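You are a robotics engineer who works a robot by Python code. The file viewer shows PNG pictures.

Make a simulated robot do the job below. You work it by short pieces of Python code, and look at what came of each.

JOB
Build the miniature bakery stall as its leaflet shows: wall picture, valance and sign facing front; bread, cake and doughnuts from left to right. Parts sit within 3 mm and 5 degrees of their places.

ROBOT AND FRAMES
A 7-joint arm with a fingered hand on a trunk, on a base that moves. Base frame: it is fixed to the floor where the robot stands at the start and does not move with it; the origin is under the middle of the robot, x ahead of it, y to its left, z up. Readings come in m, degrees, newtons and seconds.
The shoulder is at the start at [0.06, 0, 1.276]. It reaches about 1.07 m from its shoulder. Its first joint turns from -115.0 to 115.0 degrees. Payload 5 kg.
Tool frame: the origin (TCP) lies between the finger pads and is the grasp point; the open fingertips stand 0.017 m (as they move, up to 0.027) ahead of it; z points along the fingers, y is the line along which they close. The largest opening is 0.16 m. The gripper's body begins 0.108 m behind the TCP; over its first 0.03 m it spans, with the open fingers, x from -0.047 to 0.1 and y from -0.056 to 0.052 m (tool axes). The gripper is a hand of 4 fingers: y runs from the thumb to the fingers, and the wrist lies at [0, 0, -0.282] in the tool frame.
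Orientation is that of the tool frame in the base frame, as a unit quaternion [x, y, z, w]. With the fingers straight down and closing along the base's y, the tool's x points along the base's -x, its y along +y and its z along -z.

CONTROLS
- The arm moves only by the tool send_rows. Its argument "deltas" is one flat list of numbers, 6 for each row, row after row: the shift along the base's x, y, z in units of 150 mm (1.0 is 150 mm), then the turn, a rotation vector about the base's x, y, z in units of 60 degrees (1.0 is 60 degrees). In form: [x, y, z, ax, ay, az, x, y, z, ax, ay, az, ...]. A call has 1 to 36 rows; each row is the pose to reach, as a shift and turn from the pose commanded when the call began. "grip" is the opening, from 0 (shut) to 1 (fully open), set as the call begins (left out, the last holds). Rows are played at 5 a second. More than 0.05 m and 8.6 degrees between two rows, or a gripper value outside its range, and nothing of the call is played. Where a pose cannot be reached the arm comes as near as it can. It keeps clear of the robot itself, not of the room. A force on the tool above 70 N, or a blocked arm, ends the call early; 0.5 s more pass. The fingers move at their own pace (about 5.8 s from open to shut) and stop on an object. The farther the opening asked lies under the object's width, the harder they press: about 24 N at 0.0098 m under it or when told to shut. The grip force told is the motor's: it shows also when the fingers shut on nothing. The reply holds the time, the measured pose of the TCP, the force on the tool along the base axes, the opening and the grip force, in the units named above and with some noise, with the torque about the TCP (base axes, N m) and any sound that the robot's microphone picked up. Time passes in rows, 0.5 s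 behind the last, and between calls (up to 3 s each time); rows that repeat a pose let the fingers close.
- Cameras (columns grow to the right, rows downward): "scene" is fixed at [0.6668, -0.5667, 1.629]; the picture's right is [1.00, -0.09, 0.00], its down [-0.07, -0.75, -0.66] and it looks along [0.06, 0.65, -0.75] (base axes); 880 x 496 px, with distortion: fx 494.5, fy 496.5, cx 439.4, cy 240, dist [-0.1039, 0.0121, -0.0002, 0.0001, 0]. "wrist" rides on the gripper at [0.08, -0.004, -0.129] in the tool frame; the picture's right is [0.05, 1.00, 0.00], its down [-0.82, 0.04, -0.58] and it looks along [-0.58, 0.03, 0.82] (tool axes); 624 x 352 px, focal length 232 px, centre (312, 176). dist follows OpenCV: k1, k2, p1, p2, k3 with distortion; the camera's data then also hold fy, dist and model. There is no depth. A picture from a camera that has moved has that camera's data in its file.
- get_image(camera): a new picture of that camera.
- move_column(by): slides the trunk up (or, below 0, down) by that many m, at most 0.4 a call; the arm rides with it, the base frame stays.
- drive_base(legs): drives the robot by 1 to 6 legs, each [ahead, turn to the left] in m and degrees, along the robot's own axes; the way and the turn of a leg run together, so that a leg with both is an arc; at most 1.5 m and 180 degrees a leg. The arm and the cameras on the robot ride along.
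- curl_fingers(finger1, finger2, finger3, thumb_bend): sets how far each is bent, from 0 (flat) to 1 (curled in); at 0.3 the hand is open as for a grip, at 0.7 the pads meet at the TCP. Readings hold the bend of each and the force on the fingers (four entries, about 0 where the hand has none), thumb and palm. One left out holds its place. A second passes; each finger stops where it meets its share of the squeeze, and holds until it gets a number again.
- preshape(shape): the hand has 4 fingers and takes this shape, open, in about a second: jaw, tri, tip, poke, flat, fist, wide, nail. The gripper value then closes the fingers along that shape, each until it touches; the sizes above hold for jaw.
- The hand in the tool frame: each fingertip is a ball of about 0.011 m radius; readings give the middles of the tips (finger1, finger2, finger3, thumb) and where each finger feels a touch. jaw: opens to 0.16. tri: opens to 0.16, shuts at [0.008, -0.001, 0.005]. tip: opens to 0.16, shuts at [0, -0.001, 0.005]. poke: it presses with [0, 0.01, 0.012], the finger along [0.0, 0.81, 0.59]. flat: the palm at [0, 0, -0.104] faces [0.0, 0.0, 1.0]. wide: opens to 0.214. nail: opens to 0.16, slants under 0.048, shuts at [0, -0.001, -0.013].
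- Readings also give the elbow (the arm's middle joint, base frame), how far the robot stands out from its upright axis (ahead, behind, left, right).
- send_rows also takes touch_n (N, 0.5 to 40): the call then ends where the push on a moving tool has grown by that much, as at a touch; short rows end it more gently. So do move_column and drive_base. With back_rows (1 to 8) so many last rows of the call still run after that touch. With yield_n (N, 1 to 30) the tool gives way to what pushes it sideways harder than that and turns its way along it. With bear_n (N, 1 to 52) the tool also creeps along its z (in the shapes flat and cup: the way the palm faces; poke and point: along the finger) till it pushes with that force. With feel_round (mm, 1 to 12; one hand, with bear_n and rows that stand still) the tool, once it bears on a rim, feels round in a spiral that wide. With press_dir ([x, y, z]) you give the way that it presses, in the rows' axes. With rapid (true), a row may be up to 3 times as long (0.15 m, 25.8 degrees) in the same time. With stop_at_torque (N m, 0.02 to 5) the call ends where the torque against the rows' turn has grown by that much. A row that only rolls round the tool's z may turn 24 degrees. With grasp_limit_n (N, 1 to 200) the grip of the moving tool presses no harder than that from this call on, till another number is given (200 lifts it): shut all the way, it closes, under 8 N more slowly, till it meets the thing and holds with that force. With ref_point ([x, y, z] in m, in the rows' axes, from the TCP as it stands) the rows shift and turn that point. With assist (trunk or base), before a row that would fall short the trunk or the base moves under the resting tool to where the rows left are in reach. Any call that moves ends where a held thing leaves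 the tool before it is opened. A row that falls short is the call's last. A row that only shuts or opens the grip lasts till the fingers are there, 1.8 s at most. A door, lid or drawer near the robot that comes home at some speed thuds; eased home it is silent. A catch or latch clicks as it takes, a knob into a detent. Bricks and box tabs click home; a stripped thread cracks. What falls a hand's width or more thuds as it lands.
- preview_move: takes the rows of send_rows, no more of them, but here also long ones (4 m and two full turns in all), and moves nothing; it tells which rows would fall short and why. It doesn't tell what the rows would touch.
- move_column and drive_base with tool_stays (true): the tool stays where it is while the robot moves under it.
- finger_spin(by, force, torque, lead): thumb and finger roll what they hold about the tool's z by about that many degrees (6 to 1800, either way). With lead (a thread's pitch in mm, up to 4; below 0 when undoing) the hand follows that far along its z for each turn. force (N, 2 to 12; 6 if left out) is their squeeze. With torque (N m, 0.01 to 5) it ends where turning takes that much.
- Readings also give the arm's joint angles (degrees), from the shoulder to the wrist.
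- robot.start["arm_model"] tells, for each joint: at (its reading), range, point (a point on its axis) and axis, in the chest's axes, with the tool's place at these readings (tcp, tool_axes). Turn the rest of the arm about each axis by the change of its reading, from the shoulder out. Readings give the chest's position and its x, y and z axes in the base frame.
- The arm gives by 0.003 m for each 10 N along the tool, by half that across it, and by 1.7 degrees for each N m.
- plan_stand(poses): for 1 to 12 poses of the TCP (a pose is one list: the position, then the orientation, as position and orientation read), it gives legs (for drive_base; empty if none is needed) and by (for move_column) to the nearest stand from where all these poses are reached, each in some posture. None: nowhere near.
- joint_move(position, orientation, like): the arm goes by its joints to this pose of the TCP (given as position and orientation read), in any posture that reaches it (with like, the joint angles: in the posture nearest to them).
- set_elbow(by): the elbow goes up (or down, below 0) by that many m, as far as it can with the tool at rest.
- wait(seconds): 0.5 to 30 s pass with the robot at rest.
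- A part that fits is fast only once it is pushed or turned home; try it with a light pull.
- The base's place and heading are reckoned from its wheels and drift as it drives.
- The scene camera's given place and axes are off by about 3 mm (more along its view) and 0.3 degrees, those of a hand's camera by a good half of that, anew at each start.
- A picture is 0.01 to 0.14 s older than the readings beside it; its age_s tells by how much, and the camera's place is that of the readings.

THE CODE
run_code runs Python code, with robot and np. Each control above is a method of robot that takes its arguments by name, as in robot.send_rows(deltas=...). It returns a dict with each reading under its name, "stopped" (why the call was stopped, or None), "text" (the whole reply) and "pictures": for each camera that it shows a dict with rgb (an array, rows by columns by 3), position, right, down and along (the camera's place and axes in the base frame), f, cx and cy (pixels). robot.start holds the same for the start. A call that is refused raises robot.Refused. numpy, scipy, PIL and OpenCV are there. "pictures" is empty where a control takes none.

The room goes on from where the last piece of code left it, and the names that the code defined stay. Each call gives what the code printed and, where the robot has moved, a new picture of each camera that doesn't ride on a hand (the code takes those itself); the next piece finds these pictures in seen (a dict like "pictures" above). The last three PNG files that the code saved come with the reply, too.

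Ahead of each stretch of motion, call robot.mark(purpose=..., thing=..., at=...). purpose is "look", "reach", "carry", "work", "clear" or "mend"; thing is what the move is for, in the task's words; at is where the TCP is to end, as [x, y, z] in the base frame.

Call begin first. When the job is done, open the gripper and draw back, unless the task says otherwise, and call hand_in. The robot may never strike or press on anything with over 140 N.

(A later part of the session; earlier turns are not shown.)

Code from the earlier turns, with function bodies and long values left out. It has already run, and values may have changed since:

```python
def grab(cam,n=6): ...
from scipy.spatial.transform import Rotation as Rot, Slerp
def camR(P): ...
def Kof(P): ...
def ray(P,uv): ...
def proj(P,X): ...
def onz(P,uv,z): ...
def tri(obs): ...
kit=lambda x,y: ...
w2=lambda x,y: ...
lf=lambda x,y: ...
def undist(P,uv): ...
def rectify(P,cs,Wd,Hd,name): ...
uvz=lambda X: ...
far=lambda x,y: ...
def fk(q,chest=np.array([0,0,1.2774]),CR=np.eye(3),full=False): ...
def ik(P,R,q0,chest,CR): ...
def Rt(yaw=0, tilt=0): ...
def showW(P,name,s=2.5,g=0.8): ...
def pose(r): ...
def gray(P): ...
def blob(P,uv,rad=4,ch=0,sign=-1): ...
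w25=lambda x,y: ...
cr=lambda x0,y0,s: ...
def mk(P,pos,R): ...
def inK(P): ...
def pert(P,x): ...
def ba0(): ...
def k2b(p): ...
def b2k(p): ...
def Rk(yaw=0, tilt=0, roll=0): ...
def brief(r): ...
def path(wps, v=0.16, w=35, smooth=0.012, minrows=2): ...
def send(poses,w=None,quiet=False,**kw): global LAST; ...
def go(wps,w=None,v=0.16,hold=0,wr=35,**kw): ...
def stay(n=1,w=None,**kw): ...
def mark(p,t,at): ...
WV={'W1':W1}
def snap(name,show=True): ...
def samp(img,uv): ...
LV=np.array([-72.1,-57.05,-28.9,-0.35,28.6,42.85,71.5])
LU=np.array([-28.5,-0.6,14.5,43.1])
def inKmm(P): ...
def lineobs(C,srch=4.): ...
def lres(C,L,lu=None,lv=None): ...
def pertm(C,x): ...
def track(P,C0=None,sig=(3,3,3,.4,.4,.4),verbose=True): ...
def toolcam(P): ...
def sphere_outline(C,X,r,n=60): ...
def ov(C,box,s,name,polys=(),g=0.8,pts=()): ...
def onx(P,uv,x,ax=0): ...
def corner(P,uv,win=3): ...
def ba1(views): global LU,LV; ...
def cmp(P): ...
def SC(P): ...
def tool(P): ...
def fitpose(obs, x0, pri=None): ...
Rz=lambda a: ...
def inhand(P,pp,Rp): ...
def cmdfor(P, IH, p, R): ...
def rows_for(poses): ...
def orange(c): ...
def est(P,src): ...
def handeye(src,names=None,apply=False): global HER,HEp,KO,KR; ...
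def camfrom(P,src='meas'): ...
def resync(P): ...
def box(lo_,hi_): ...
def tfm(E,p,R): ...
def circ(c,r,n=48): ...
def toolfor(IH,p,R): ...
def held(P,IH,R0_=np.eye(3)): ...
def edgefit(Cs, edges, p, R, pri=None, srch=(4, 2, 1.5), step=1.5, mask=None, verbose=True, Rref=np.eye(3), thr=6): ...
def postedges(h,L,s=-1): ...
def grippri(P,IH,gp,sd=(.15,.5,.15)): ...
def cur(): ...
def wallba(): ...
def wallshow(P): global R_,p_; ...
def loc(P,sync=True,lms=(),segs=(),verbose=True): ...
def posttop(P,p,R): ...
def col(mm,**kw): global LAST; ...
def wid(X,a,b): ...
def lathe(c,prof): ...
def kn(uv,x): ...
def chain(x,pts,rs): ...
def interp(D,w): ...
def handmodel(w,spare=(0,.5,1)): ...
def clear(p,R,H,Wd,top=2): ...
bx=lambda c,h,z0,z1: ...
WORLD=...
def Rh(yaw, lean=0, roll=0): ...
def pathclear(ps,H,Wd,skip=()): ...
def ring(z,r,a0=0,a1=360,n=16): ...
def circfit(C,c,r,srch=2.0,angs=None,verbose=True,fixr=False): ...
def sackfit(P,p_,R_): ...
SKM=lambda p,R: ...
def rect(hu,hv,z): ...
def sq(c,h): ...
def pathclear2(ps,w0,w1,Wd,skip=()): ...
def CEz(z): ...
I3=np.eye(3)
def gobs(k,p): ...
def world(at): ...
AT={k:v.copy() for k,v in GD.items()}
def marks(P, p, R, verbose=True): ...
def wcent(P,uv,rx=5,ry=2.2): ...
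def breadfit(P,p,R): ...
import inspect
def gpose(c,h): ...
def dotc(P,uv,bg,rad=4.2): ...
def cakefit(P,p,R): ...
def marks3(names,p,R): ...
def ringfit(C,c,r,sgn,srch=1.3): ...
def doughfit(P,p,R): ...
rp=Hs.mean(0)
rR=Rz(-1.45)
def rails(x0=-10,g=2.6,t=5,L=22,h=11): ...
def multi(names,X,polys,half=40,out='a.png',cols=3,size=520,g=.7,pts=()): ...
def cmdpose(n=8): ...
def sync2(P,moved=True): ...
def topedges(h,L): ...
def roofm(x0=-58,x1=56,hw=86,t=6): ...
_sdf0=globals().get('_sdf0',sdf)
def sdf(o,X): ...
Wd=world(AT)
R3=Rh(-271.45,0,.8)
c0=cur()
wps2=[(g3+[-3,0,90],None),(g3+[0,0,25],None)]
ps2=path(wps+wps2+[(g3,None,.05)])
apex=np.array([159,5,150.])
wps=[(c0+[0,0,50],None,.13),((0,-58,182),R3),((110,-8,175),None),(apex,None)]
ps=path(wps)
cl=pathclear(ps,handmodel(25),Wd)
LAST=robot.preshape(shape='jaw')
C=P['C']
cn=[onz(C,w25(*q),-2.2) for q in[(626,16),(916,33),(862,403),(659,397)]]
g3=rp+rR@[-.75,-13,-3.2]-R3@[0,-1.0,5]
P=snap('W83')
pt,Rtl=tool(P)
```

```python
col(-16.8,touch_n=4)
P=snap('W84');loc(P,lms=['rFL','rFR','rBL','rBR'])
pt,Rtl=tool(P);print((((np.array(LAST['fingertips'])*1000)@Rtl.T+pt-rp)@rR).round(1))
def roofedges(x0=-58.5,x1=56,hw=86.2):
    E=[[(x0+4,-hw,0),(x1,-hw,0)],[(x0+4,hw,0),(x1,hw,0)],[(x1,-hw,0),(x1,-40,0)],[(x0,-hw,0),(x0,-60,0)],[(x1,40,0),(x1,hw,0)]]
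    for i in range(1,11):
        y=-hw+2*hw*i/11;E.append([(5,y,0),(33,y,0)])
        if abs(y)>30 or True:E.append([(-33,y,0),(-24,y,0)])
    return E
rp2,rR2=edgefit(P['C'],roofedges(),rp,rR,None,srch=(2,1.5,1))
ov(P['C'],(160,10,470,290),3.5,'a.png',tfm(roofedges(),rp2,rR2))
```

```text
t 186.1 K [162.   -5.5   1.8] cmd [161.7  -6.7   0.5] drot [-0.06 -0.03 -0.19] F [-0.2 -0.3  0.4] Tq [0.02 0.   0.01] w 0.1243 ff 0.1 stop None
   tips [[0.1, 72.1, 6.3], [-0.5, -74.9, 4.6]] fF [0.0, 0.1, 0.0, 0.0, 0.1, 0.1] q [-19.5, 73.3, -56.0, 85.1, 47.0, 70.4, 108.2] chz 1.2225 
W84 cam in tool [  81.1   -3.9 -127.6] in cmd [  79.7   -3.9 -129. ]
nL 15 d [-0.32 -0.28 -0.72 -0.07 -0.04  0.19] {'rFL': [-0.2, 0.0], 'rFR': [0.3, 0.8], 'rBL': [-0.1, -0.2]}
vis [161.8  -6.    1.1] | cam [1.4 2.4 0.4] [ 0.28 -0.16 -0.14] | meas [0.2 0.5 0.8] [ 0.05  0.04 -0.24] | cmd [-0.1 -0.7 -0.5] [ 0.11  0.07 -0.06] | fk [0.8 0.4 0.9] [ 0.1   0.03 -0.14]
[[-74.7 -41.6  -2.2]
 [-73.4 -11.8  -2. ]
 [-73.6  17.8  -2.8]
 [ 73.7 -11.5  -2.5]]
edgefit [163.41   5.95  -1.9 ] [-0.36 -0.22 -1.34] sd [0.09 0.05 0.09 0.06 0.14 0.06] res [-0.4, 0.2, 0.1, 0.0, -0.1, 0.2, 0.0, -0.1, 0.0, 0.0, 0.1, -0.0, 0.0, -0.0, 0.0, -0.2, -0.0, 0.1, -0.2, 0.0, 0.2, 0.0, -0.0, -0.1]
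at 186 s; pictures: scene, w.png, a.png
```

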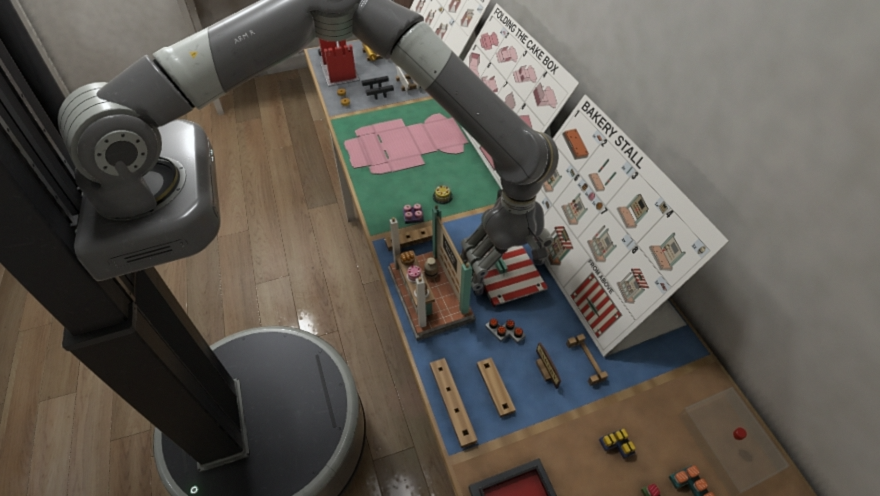

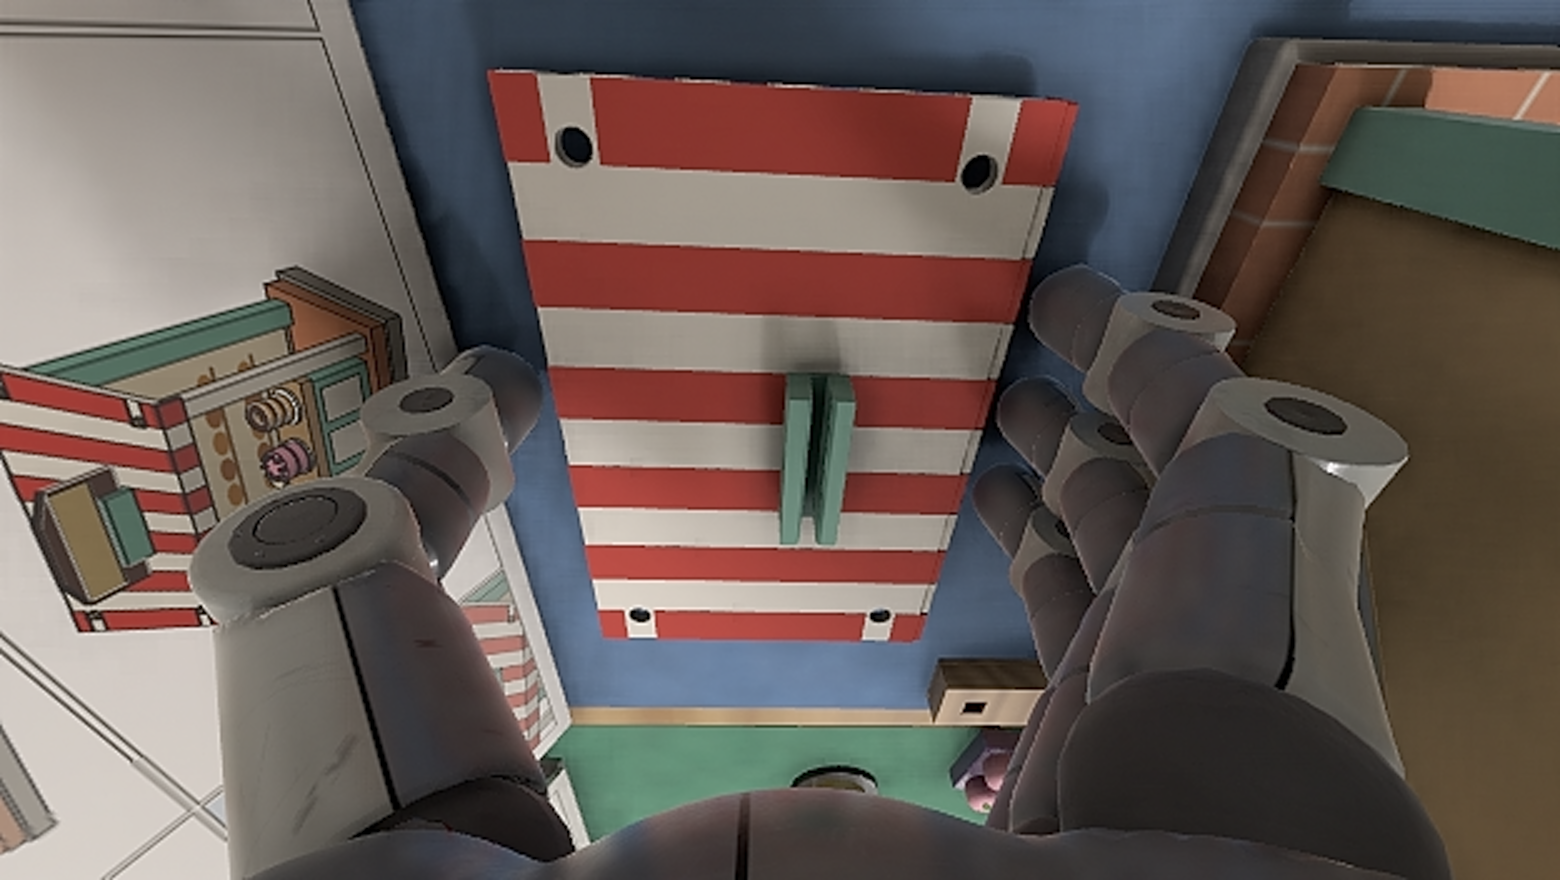

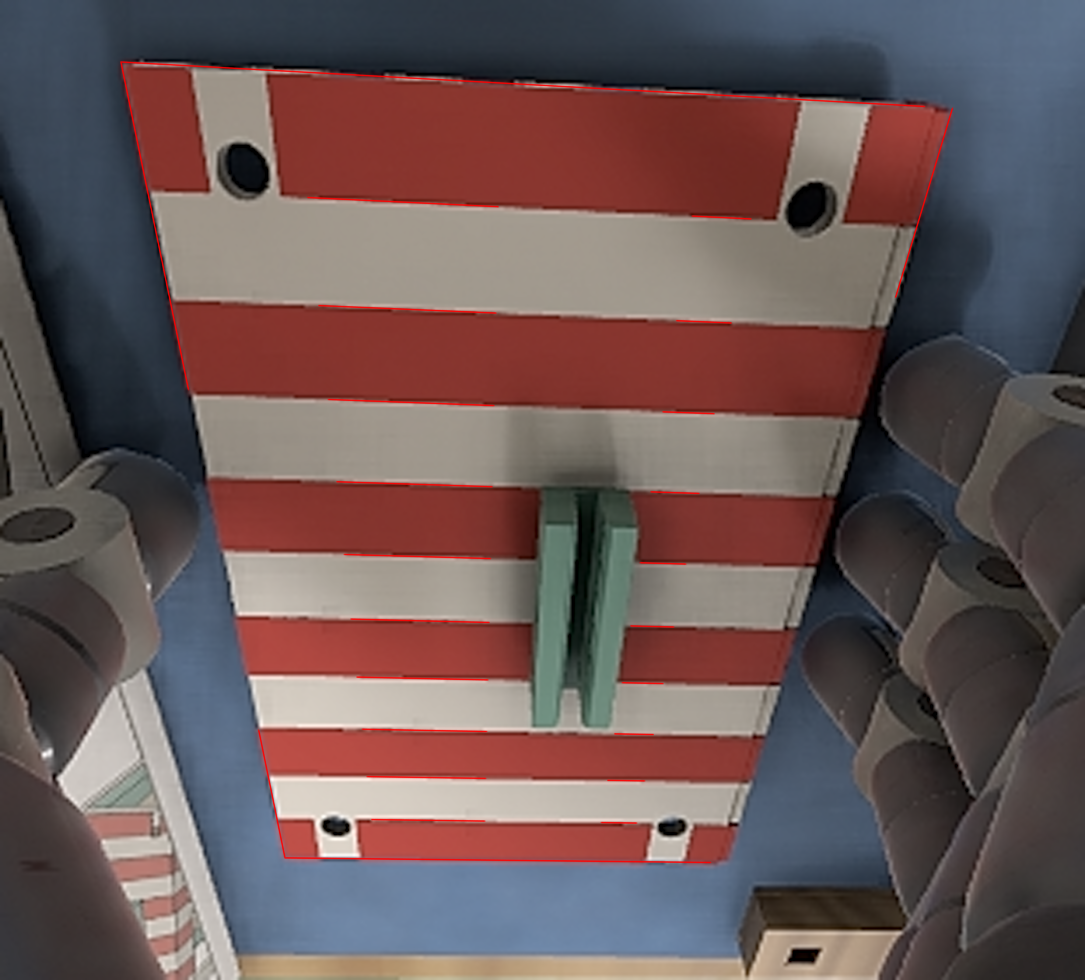

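```python
r=stay(3,w=0,grasp_limit_n=16);print(r.get('touch'))
P=snap('W85',False);loc(P)
rp3,rR3=edgefit(P['C'],roofedges(),rp2,rR2,None,srch=(4,2,1))
IH=inhand(P,rp3,rR3)
ff=np.array(r['finger forces']);assert ff[4]>8 and (ff[:3]>1).sum()>=2 and np.linalg.norm(rp3-rp2)<2.5
pt,Rt_=toolfor(IH,[0,0,139.5],I3)
mark('carry','awning',pt)
r=col(18);print(r.get('touch'))
P=snap('W86');loc(P)
p,R=held(P,IH);p,R=edgefit(P['C'],roofedges(),p,R,None,srch=(4,2,1))
```

```text
t 187.9 K [161.9  -5.5   2.3] cmd [161.8  -6.    1.1] drot [ 0.02 -0.12 -0.24] F [-1.5  0.8  0.4] Tq [-0.01 -0.02 -0.  ] w 0.1089 ff 15.9 stop None
   tips [[-0.1, 64.6, 6.3], [0.1, -68.3, 5.5]] fF [5.3, 5.2, 5.3, 0.0, 15.1, 0.0] q [-19.5, 73.3, -56.0, 85.2, 47.1, 70.3, 108.1] chz 1.2227 {'mean force': [0.06, -0.27, 0.38], 'touch': [[0.0306, 0.0552, 0.0055], [-0.0003, 0.0559, 0.0055], [-0.0303, 0.0564, 0.0061], [0.0001, -0.059, 0.0032]], "joints allow a turn about the tool's z of": [80.0, -350.0]}
[[0.0306, 0.0552, 0.0055], [-0.0003, 0.0559, 0.0055], [-0.0303, 0.0564, 0.0061], [0.0001, -0.059, 0.0032]]
W85 cam in tool [  81.1   -4.  -127.5] in cmd [  80.7   -3.4 -128.8]
nL 17 d [-0.01 -0.51 -0.43 -0.03 -0.02  0.01] {}
vis [162.   -6.4   1.7] | cam [1.  2.8 0.3] [ 0.26 -0.2   0.04] | meas [-0.1  0.8  0.6] [ 0.   -0.04 -0.07] | cmd [-0.2  0.4 -0.6] [-0.02  0.08  0.17] | fk [0.1 0.3 0.3] [0.06 0.07 0.05]
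edgefit [164.95   5.58  -1.61] [-0.29  0.23 -1.5 ] sd [0.09 0.05 0.09 0.06 0.14 0.06] res [-0.4, 0.1, 0.0, 0.0, -0.0, 0.3, -0.0, -0.0, 0.0, -0.0, 0.1, -0.2, -0.3, -0.0, 0.1, -0.2, 0.0, 0.0, -0.1, -0.2, 0.2, 0.2, -0.0, 0.0]
t 188.9 K [162.5  -7.1  19. ] cmd [162.   -6.4  19.7] drot [ 0.09  0.03 -0.07] F [-0.3 -0.3 -1.2] Tq [-0.03 -0.   -0.04] w 0.108 ff 16.1 stop None
   tips [[0.0, 64.0, 6.7], [0.4, -69.5, 4.8]] fF [5.2, 5.2, 4.9, 0.0, 15.3, 0.0] q [-19.5, 73.0, -55.9, 85.2, 46.7, 70.4, 108.3] chz 1.2384 {'touch': [[0.0299, 0.0556, 0.0052], [0.0001, 0.0562, 0.006], [-0.0292, 0.0564, 0.0061], [0.0002, -0.0585, 0.0033]]}
[[0.0299, 0.0556, 0.0052], [0.0001, 0.0562, 0.006], [-0.0292, 0.0564, 0.0061], [0.0002, -0.0585, 0.0033]]
W86 cam in tool [  78.5   -3.3 -128.5] in cmd [  79.4   -3.9 -127.7]
nL 21 d [ 0.23  0.35 -0.04  0.02 -0.01 -0.01] {}
vis [162.4  -6.1  19.4] | cam [1.  3.5 0.2] [ 0.16 -0.26  0.02] | meas [ 0.2 -1.  -0.3] [-0.03 -0.03 -0.04] | cmd [-0.4 -0.3  0.3] [-0.13 -0.06  0.03] | fk [-0.7  0.2  0.3] [-0.    0.06  0.06]
held at [165.32   5.87  16.1 ] [-0.16  0.29 -1.53]
edgefit [165.55   5.83  15.96] [-0.2   0.54 -1.54] sd [0.09 0.05 0.09 0.06 0.15 0.07] res [-0.4, 0.1, 0.1, 0.0, -0.1, 0.3, -0.0, 0.0, -0.0, 0.0, 0.1, -0.2, -0.3, 0.0, 0.1, -0.2, 0.0, 0.0, -0.1, -0.1, -0.2, 0.1, 0.1, 0.1]
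at 189 s; pictures: scene, w.png
```

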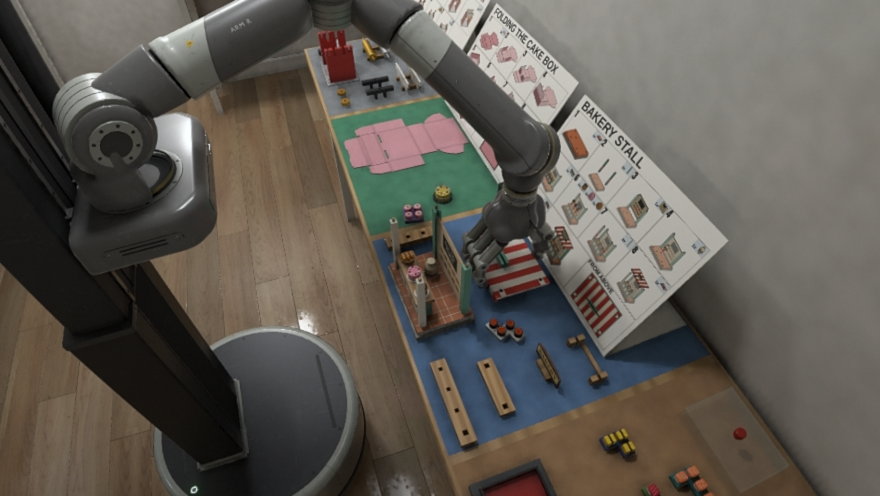

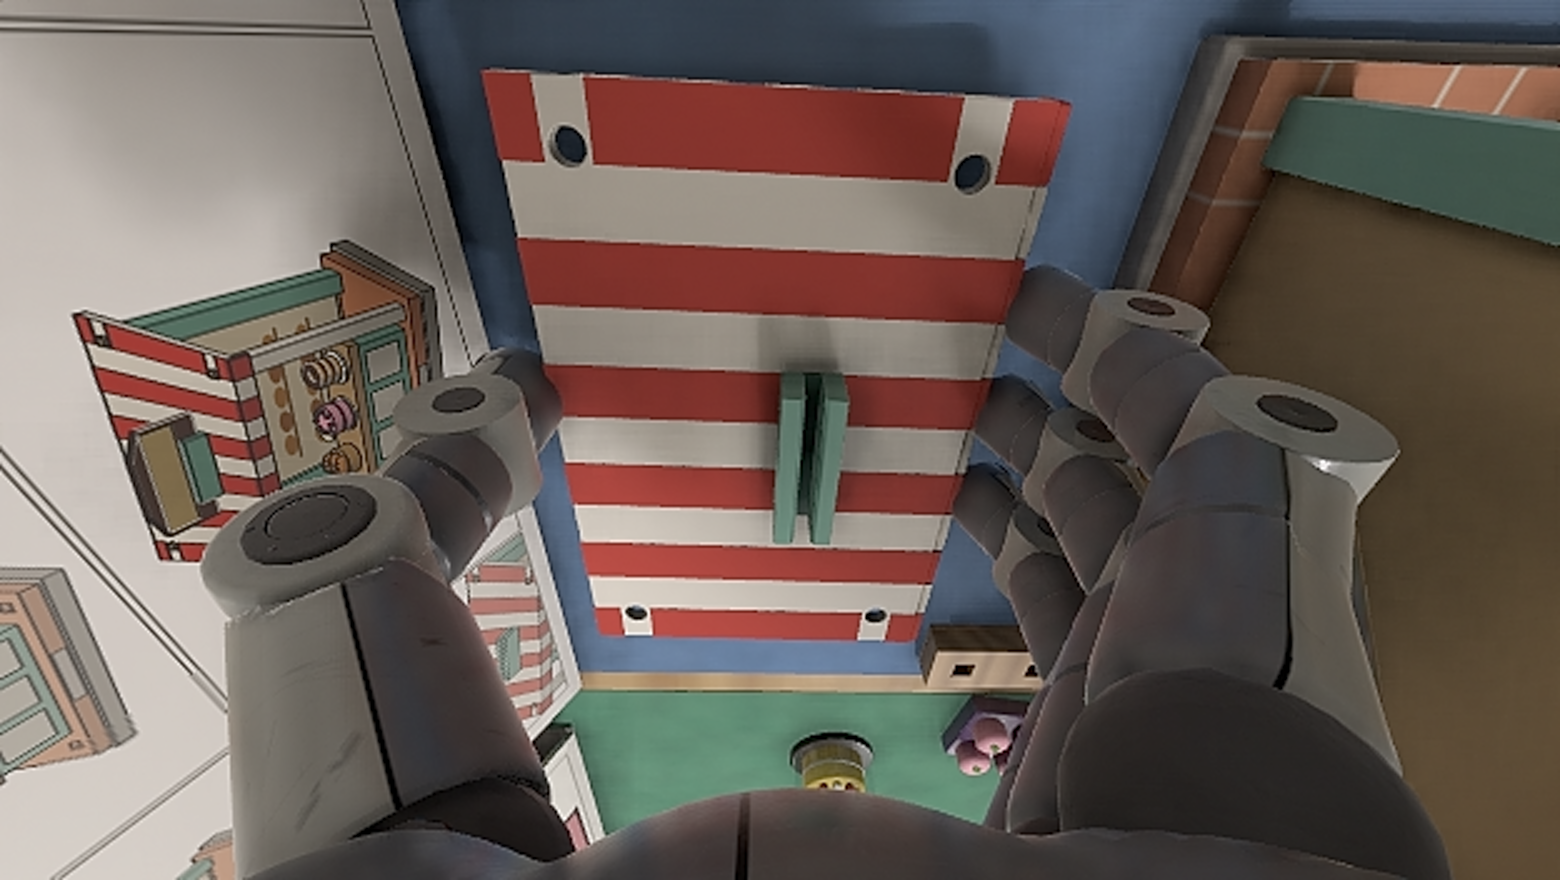

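```python
print('FL pin tip',onx(WV['W76']['C'],cr(400,0,14)(610,398),-42.4))
print('BL pin tip',tri([(WV['W76']['C'],w25(521,66)),(WV['W67']['C'],w25(1393,152)),(WV['W51']['C'],w25(266,415))]))
print('BR pin tip',tri([(WV['W82']['C'],w25(1363,73)),(WV['W79']['C'],w25(425,431))]))
IH=inhand(P,p,R);sync2(P,False)
pt,Rt_=toolfor(IH,[0,0,152.5],I3)
del WORLD['roof'];Wd=world(AT)
c0=cur()
wps=[((c0[0]-8,c0[1],140),Rt_),((125,pt[1],178),None),(pt+[18,0,24],None),(pt+[0,0,15],None,.08),(pt,None,.04)]
H=handmodel(110,None);H['roof']=np.array([np.r_[IH[0]+IH[1]@[x,y,z],2.5] for x,z in[(-56,-11),(-56,-3),(-42,-2.5),(-20,-2.5),(0,-2.5),(20,-2.5),(42,-2.5),(54,-2.5)] for y in(-84,-73,0,73,84)])
ps=path(wps,v=.14);cl=pathclear(ps,H,Wd);print(pt,cl,len(ps),pathclear(ps[:-3],H,Wd))
pv=robot.preview_move(deltas=rows_for(ps))['text'];assert pv.startswith('every') and cl[0][0]>3
go(wps,v=.14)
P=snap('W87')
```

```text
FL pin tip [-42.4     71.8517 143.025 ]
BL pin tip (array([ 42.1637,  73.6338, 142.6391]), [array([-0.3,  0. ]), array([-0.4,  0.4]), array([ 0. , -0.1])])
BR pin tip (array([ 41.537 , -74.3051, 143.1511]), [array([0. , 0.3]), array([-0.1, -0.2])])
ctl-vis [-0.56 -0.1  -0.45]
[ -2.8959 -11.9933 155.8472] [(4.5, 'roof', 'BL', 15), (4.5, 'roof', 'BR', 15), (4.5, 'roof', 'FL', 15), (5.5, 'roof', 'FR', 14)] 16 [(11.1, 'roof', 'FL', 12), (11.1, 'roof', 'FR', 12), (17.7, 'roof', 'BL', 8), (17.7, 'roof', 'BR', 8)]
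t 192.4 K [ -2.6 -11.  155.4] cmd [ -2.9 -12.  155.8] drot [-0.13 -0.    0.13] F [ 1.2 -0.4 -0. ] Tq [-0.    0.02  0.02] w 0.108 ff 16.5 stop None
   tips [[0.0, 64.0, 6.7], [0.4, -69.5, 4.8]] fF [5.1, 5.3, 5.0, 0.0, 15.4, 0.0] q [-31.8, 48.4, -67.6, 118.8, 39.3, 65.1, 94.4] chz 1.24 {'touch': [[0.0302, 0.0567, 0.0061], [-0.0006, 0.0561, 0.0063], [-0.0301, 0.0564, 0.0059], [-0.0002, -0.0589, 0.0027]], "joints allow a turn about the tool's z of": [140.0, -350.0]}
W87 cam in tool [  81.4   -2.7 -128.9] in cmd [  80.2   -3.3 -128.7]
at 192 s; pictures: scene, w.png
```

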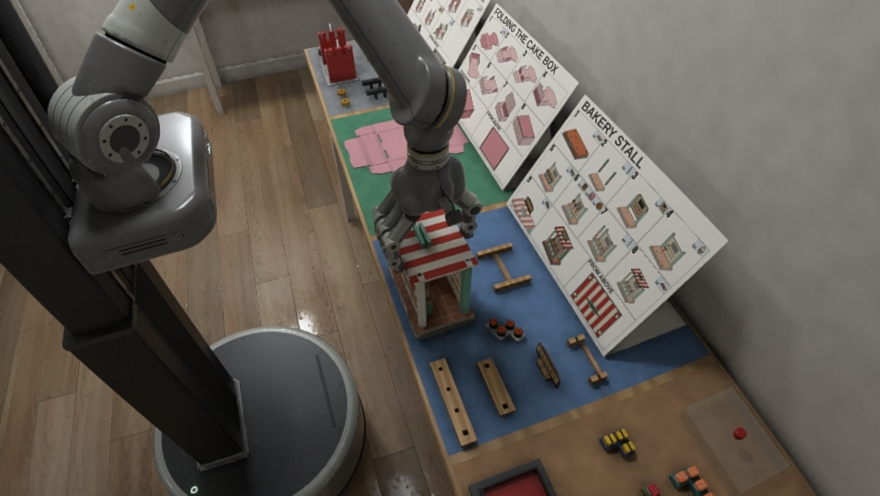

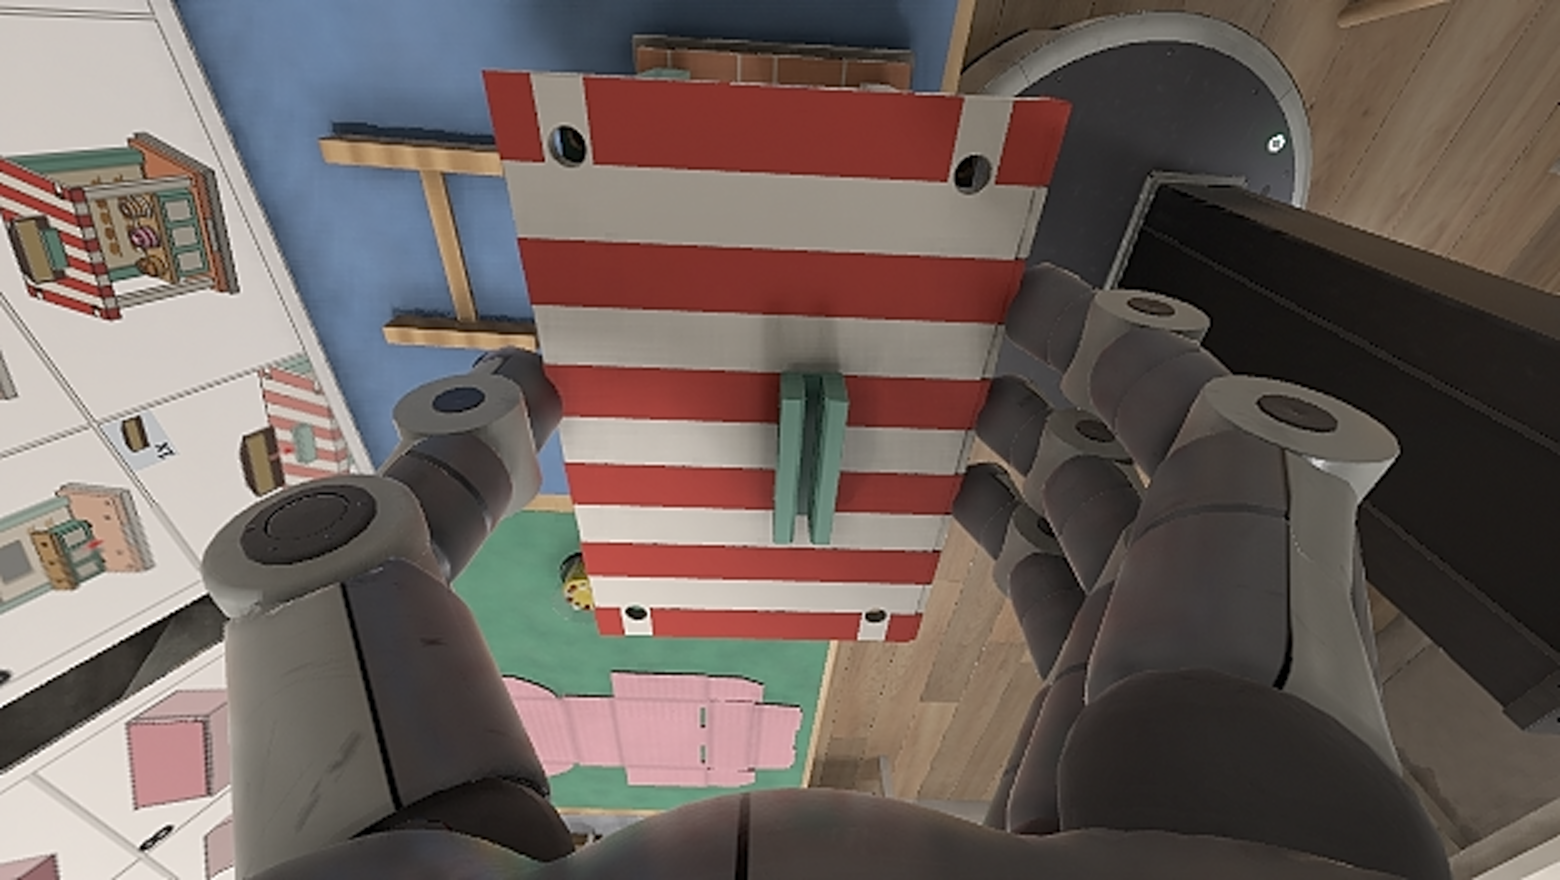

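```python
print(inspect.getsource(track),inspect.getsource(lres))
def locfk(P):
    a,b=camfrom(P,'meas'),camfrom(P,'fk');P['C']=mk(P,(a['position']+b['position'])/2,(camR(a)+camR(b))/2)
locfk(P);cmp(P)
p,R=held(P,IH);p,R=edgefit(P['C'],roofedges(),p,R,None,srch=(2,1.5,1))
PINS=np.array([[-42.4,71.9,143],[-41.8,-72,143],[42.2,73.6,143],[41.6,-74.1,143]])
HOLES=np.array([[-42,72,0],[-42,-72,0],[42,73.6,0],[42,-73.6,0.]])
pl=[circ(x,1.4) for x in PINS]+[(circ(x-[0,0,2],3),1) for x in PINS]+box((-58,-88,0),(58,-60,0))
ov(P['C'],(205,5,405,90),7.5,'a.png',pl,g=.5)
ov(SC(P),(385,215,490,340),8,'b.png',tfm(roofedges(),p,R)+[(circ(p+R@h,3.3),1) for h in HOLES],g=.7)
```

```text
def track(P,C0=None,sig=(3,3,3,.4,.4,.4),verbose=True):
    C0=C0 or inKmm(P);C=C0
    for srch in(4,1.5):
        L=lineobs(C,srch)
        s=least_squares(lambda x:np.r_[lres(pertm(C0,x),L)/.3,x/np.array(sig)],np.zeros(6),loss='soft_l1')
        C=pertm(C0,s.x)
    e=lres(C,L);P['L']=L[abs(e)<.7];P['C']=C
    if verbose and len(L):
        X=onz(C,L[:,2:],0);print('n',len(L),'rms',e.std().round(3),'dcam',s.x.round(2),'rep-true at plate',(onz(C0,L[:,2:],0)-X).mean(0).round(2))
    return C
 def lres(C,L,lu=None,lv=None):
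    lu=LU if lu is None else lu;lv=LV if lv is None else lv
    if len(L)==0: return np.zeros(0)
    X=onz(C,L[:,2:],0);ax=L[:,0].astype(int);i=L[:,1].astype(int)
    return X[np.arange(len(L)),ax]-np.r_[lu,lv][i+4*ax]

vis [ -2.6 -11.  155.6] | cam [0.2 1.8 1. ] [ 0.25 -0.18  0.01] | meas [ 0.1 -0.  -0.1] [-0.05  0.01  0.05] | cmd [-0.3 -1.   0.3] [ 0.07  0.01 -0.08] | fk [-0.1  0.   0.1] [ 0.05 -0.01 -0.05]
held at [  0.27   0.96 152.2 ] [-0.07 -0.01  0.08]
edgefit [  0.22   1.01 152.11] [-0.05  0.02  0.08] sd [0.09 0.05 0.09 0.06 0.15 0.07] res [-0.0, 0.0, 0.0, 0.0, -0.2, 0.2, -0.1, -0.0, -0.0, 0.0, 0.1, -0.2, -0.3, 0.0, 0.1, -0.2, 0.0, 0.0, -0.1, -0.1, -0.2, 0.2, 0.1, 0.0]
at 192 s; pictures: a.png, b.png
```

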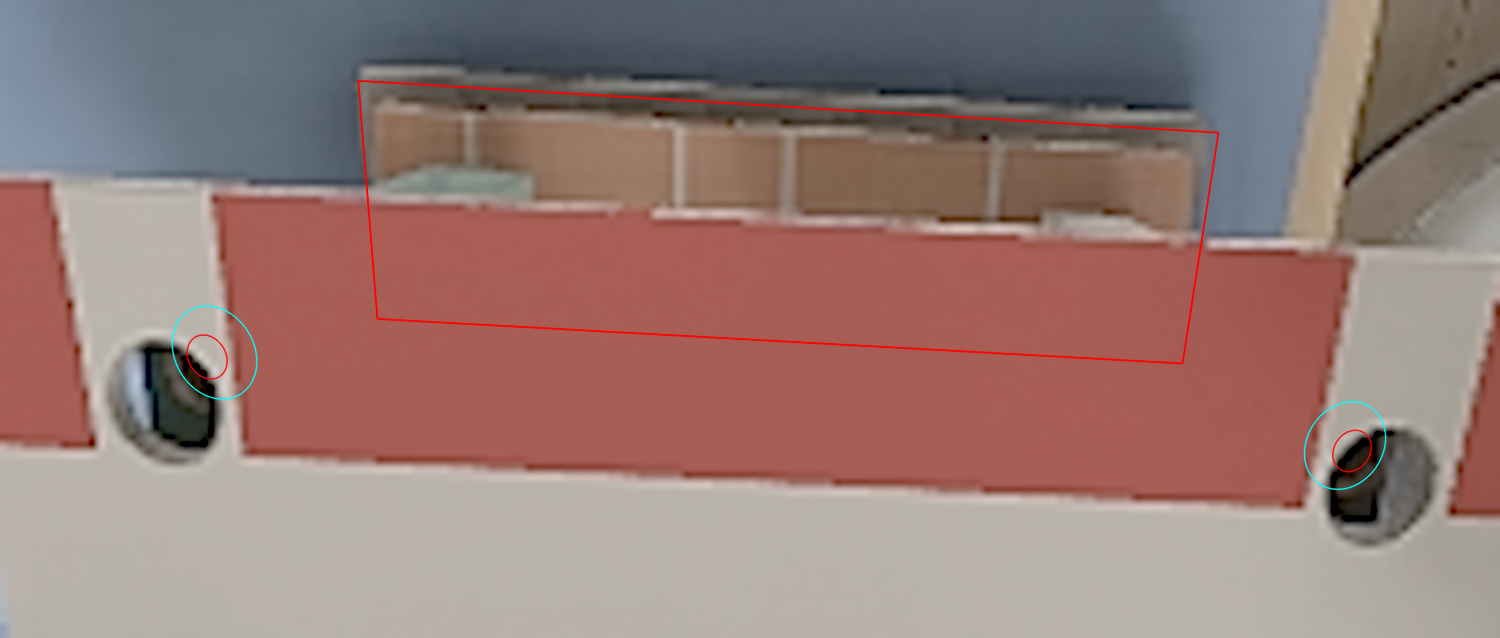

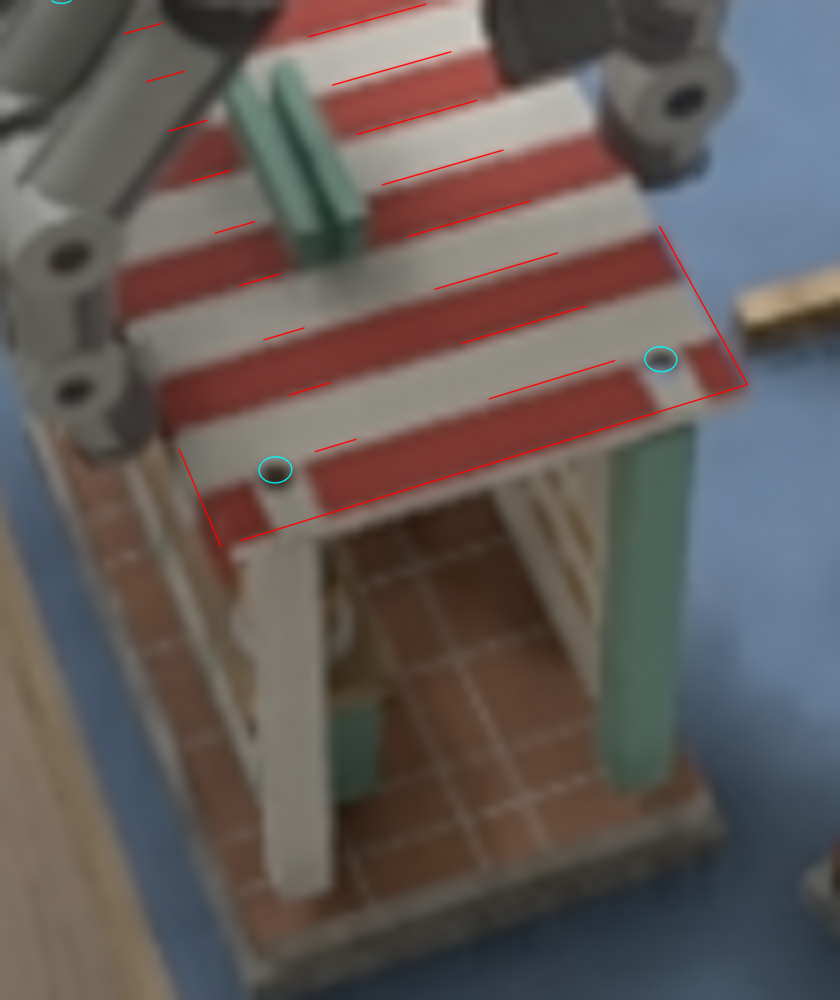

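```python
print(LU,LV)
def baseedge(C):
    o=np.arange(-88,-81,.05);res=[]
    for u in(30,22,8,-8,-18,-35):
        X=np.stack([np.c_[u+du+0*o,o,0*o] for du in(-3,-1.5,0,1.5,3)]);a=samp(C['fl'],proj(C,X.reshape(-1,3)).reshape(5,-1,2)).mean(0);s=a[:,0]-a[:,2];s=(s-s[:15].mean())/(s[-15:].mean()-s[:15].mean());l=a@[.3,.59,.11];g=l[20:]-l[:-20]
        res.append((o[np.argmax(s>.5)],o[10:-10][g.argmax()]))
    return np.mean(res,0).round(2)
def ulines(C):
    r=[]
    for u in LU:
        o=np.arange(-3,3.01,.05);X=np.stack([np.c_[u+o,v+0*o,0*o] for v in(-83.5,-82.5,-81.5)]);a=samp(C['fl'],proj(C,X.reshape(-1,3)).reshape(3,-1,2)).mean(0)[:,2];w=np.clip(a-(a.min()+a.max())/2,0,None);r.append(w@o/w.sum())
    return np.round(r,2)
for k in('W64','W66','W79','W81','W87'):print(k,baseedge(WV[k]['C']),ulines(WV[k]['C']))
Cs=SC(P);E=roofedges();E=[E[0],E[2]]+E[5:13]
edgefit(Cs,E,p,R,lambda a,b:np.r_[(a[2]-p[2])/.3,np.degrees(Rot.from_matrix(b@R.T).as_rotvec())/.1],srch=(1.5,1,1))
edgefit(SC(WV['W81']),E,rp,rR,lambda a,b:np.r_[(a[2]-rp[2])/.3,np.degrees(Rot.from_matrix(b@rR.T).as_rotvec())/.1],srch=(1.5,1,1));print(rp)
```

```text
[-28.5943  -0.1774  14.6165  43.0381] [-71.9506 -57.1137 -28.6859  -0.2742  28.1714  43.0132  71.4011]
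W64 [-86.23 -86.28] [-0.01 -0.   -0.02  1.03]
W66 [-86.25 -86.29] [-0.03  0.01  0.01  1.13]
W79 [-86.11 -85.65] [ 0.01  0.12  0.03 -0.04]
W81 [-86.13 -86.25] [-0.02 -0.04 -0.07  0.01]
W87 [-85.37 -85.78] [0.43 0.3  0.51 0.54]
edgefit [ -0.43  -0.4  152.12] [-0.04  0.02  0.07] sd [0.33 0.27 0.3  0.1  0.1  0.09] res [0.1, -0.0, -0.1, -0.1, 0.1, 0.0, -0.0, -0.2, 0.0, 0.2]
edgefit [163.87   5.82  -2.13] [ 0.01 -0.   -1.45] sd [0.43 0.26 0.3  0.1  0.1  0.1 ] res [-0.8, -0.0, -0.1, -0.0, 0.3, 0.2, -0.1, -0.0, 0.2, 0.0]
[163.273    5.8087  -2.1475]
at 192 s; pictures: none, as the robot has not moved
```

```python
r=col(-12.9,touch_n=5);print(r.get('touch'))
P=snap('W88');locfk(P);cmp(P)
p,R=held(P,IH);p,R=edgefit(P['C'],roofedges(),p,R,None,srch=(3,1.5,1))
ov(SC(P),(385,215,490,340),8,'b.png',[],g=.7)
```

```text
t 193.7 K [ -2.  -11.  143.5] cmd [ -2.9 -12.  142.9] drot [-0.13 -0.   -0.03] F [-0.1  0.3 -0.4] Tq [-0.02  0.03  0.  ] w 0.1079 ff 16.3 stop None
   tips [[0.0, 64.0, 6.7], [0.4, -69.5, 4.8]] fF [5.2, 5.4, 5.1, 0.0, 15.6, 0.0] q [-32.0, 48.5, -68.0, 118.8, 39.2, 65.5, 94.3] chz 1.2267 {'touch': [[0.0303, 0.0557, 0.006], [0.0001, 0.0561, 0.0046], [-0.0293, 0.0562, 0.0067], [0.0005, -0.0586, 0.0026]]}
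[[0.0303, 0.0557, 0.006], [0.0001, 0.0561, 0.0046], [-0.0293, 0.0562, 0.0067], [0.0005, -0.0586, 0.0026]]
W88 cam in tool [  81.5   -3.2 -128.6] in cmd [  80.2   -4.  -129.4]
vis [ -2.9 -11.9 143.8] | cam [1.5 2.4 0.4] [ 0.14 -0.26  0.03] | meas [ 0.9  0.9 -0.2] [-0.06  0.    0.03] | cmd [-0.  -0.1 -0.8] [0.07 0.   0.06] | fk [-0.9 -0.9  0.2] [ 0.06 -0.   -0.03]
held at [  0.04   0.13 140.39] [-0.07 -0.   -0.06]
edgefit [ -0.01   0.21 140.38] [-0.13 -0.01 -0.05] sd [0.09 0.05 0.09 0.06 0.14 0.07] res [-0.0, 0.0, -0.0, 0.1, -0.1, 0.2, -0.1, -0.0, -0.0, 0.0, 0.0, -0.2, 0.0, 0.0, 0.0, -0.2, 0.0, 0.1, -0.1, -0.1, 0.1, 0.1, 0.1, 0.0]
at 194 s; pictures: scene, w.png, b.png
```

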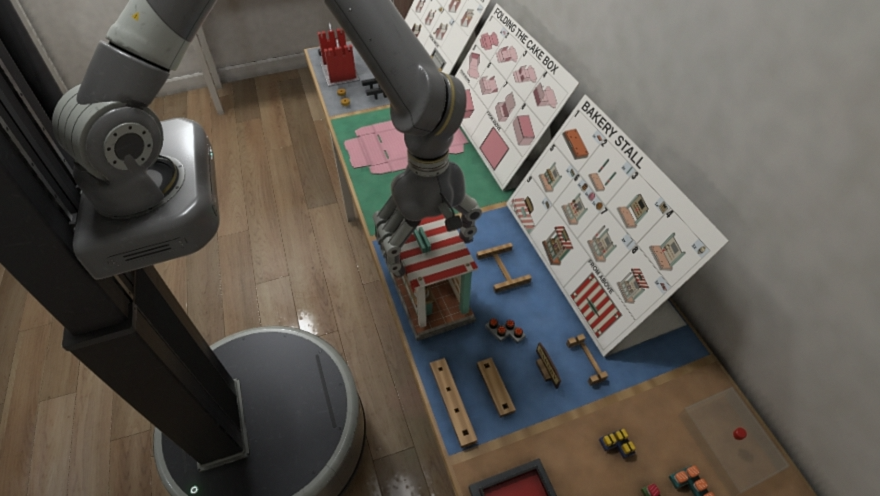

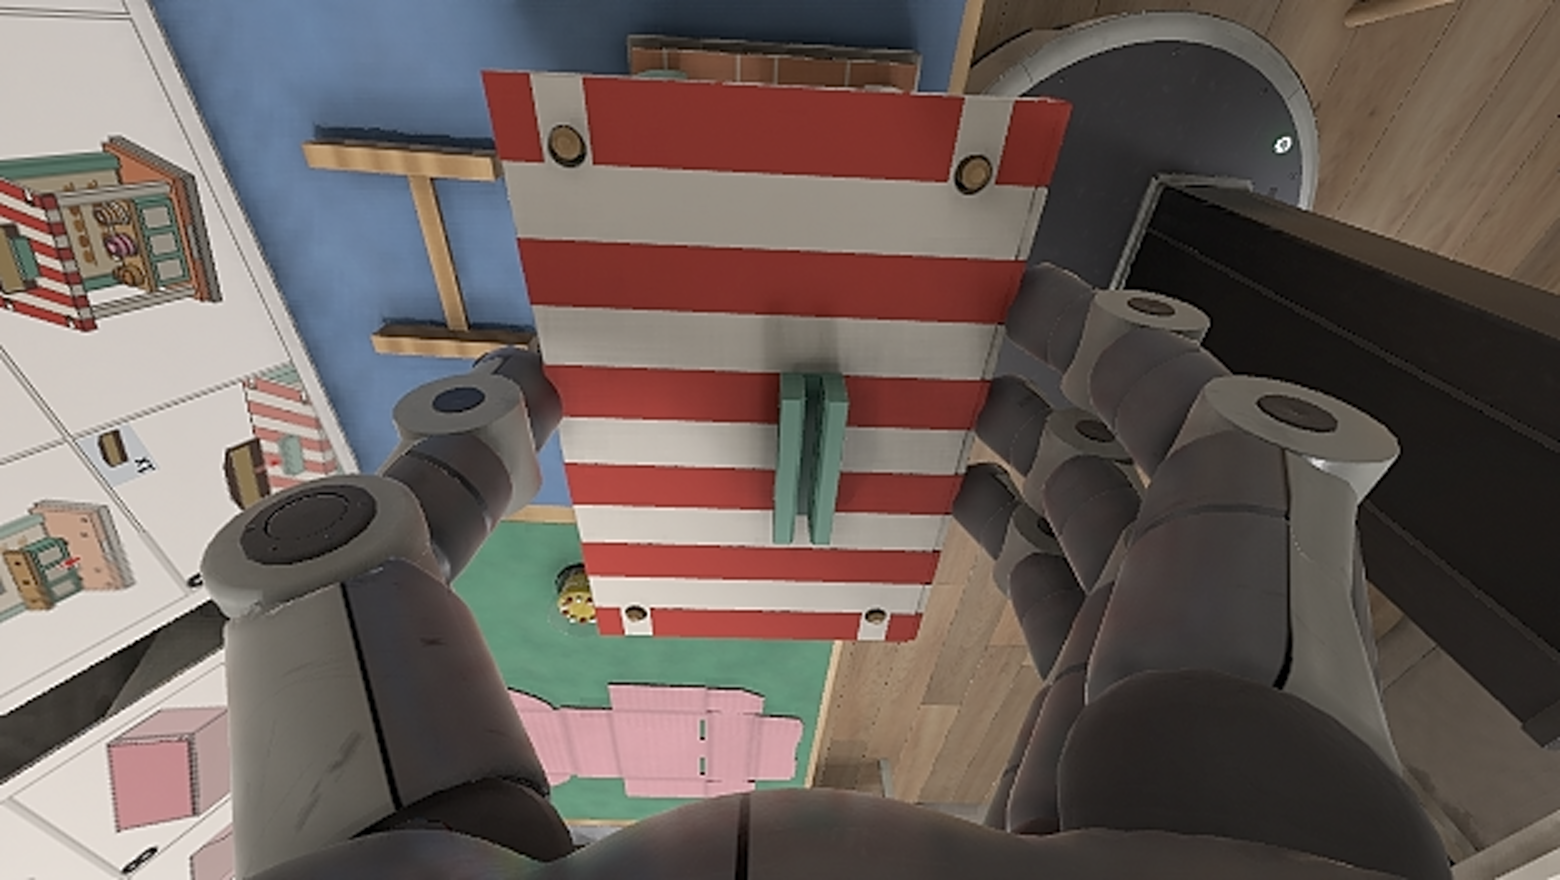

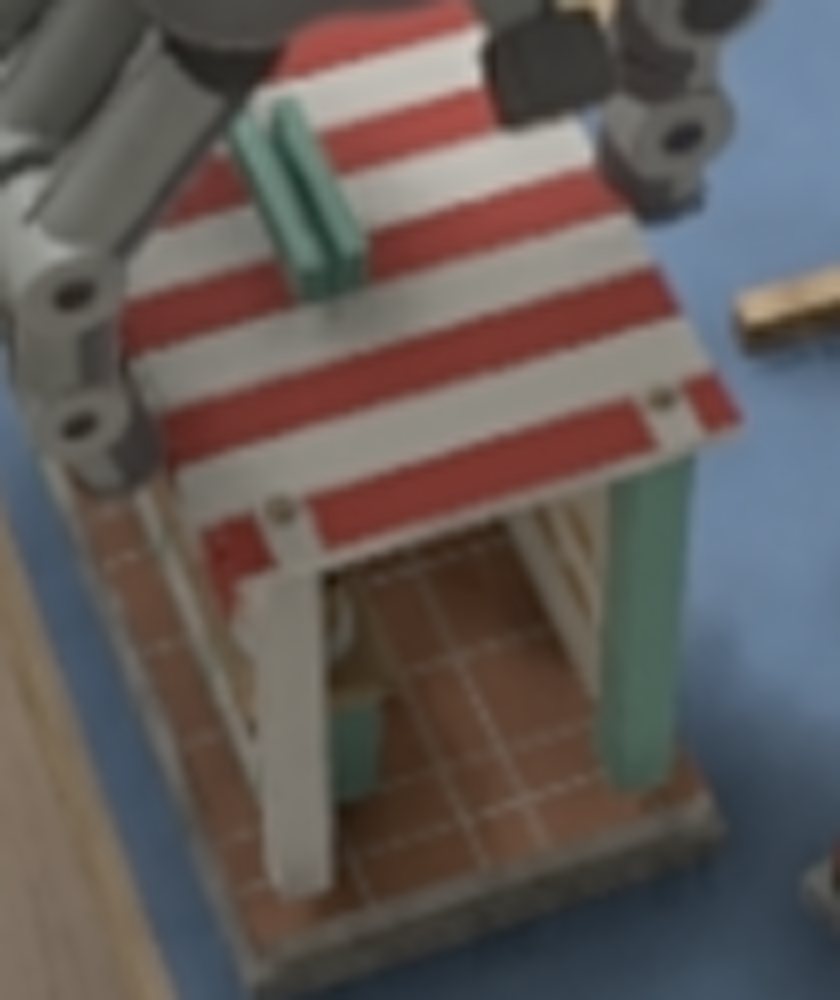

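```python
r=col(-4,touch_n=3);print(r.get('touch'))
P=snap('W89',False);locfk(P);cmp(P)
p,R=held(P,IH);p,R=edgefit(P['C'],roofedges(),p,R,None,srch=(3,1.5,1))
print(baseedge(P['C']),ulines(P['C']))
ov(P['C'],(180,5,440,270),4,'a.png',[],g=.7)
```

```text
t 194.5 K [ -2.  -11.  143.4] cmd [ -2.9 -12.  143. ] drot [-0.13 -0.   -0.03] F [0.  0.5 0.9] Tq [-0.04 -0.01  0.02] w 0.1082 ff 15.7 stop the force on the tool changed by as much as was asked; the commanded pose is now the measured one
   tips [[0.4, 64.5, 6.6], [0.4, -69.5, 4.8]] fF [5.1, 5.4, 5.1, 0.0, 16.0, 0.0] q [-32.0, 48.5, -68.0, 118.8, 39.2, 65.4, 94.3] chz 1.2268 {'touch': [[0.03, 0.0567, 0.0063], [0.0001, 0.0563, 0.0059], [-0.0306, 0.0561, 0.0057], [0.0001, -0.0596, 0.0026]]}
[[0.03, 0.0567, 0.0063], [0.0001, 0.0563, 0.0059], [-0.0306, 0.0561, 0.0057], [0.0001, -0.0596, 0.0026]]
W89 cam in tool [  81.4   -3.2 -128.6] in cmd [  80.1   -4.  -129.2]
vis [ -2.8 -12.1 143.8] | cam [1.5 2.6 0.3] [ 0.16 -0.27  0.01] | meas [ 0.8  1.1 -0.3] [-0.01  0.01  0.  ] | cmd [-0.1  0.1 -0.7] [0.12 0.01 0.03] | fk [-0.8 -1.1  0.3] [ 0.01 -0.01 -0.  ]
held at [  0.06  -0.08 140.41] [-0.12 -0.01 -0.03]
edgefit [  0.08  -0.02 140.46] [-0.17 -0.08 -0.05] sd [0.09 0.05 0.09 0.06 0.15 0.07] res [-0.0, 0.0, 0.0, 0.1, -0.2, 0.2, -0.1, -0.0, -0.0, 0.1, 0.0, -0.2, 0.0, -0.0, 0.0, -0.2, -0.0, 0.0, -0.1, -0.1, 0.2, 0.2, 0.0, 0.0]
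[-86.48 -87.  ] [-0.41 -0.33 -0.35 -0.34]
at 195 s; pictures: scene, a.png
```

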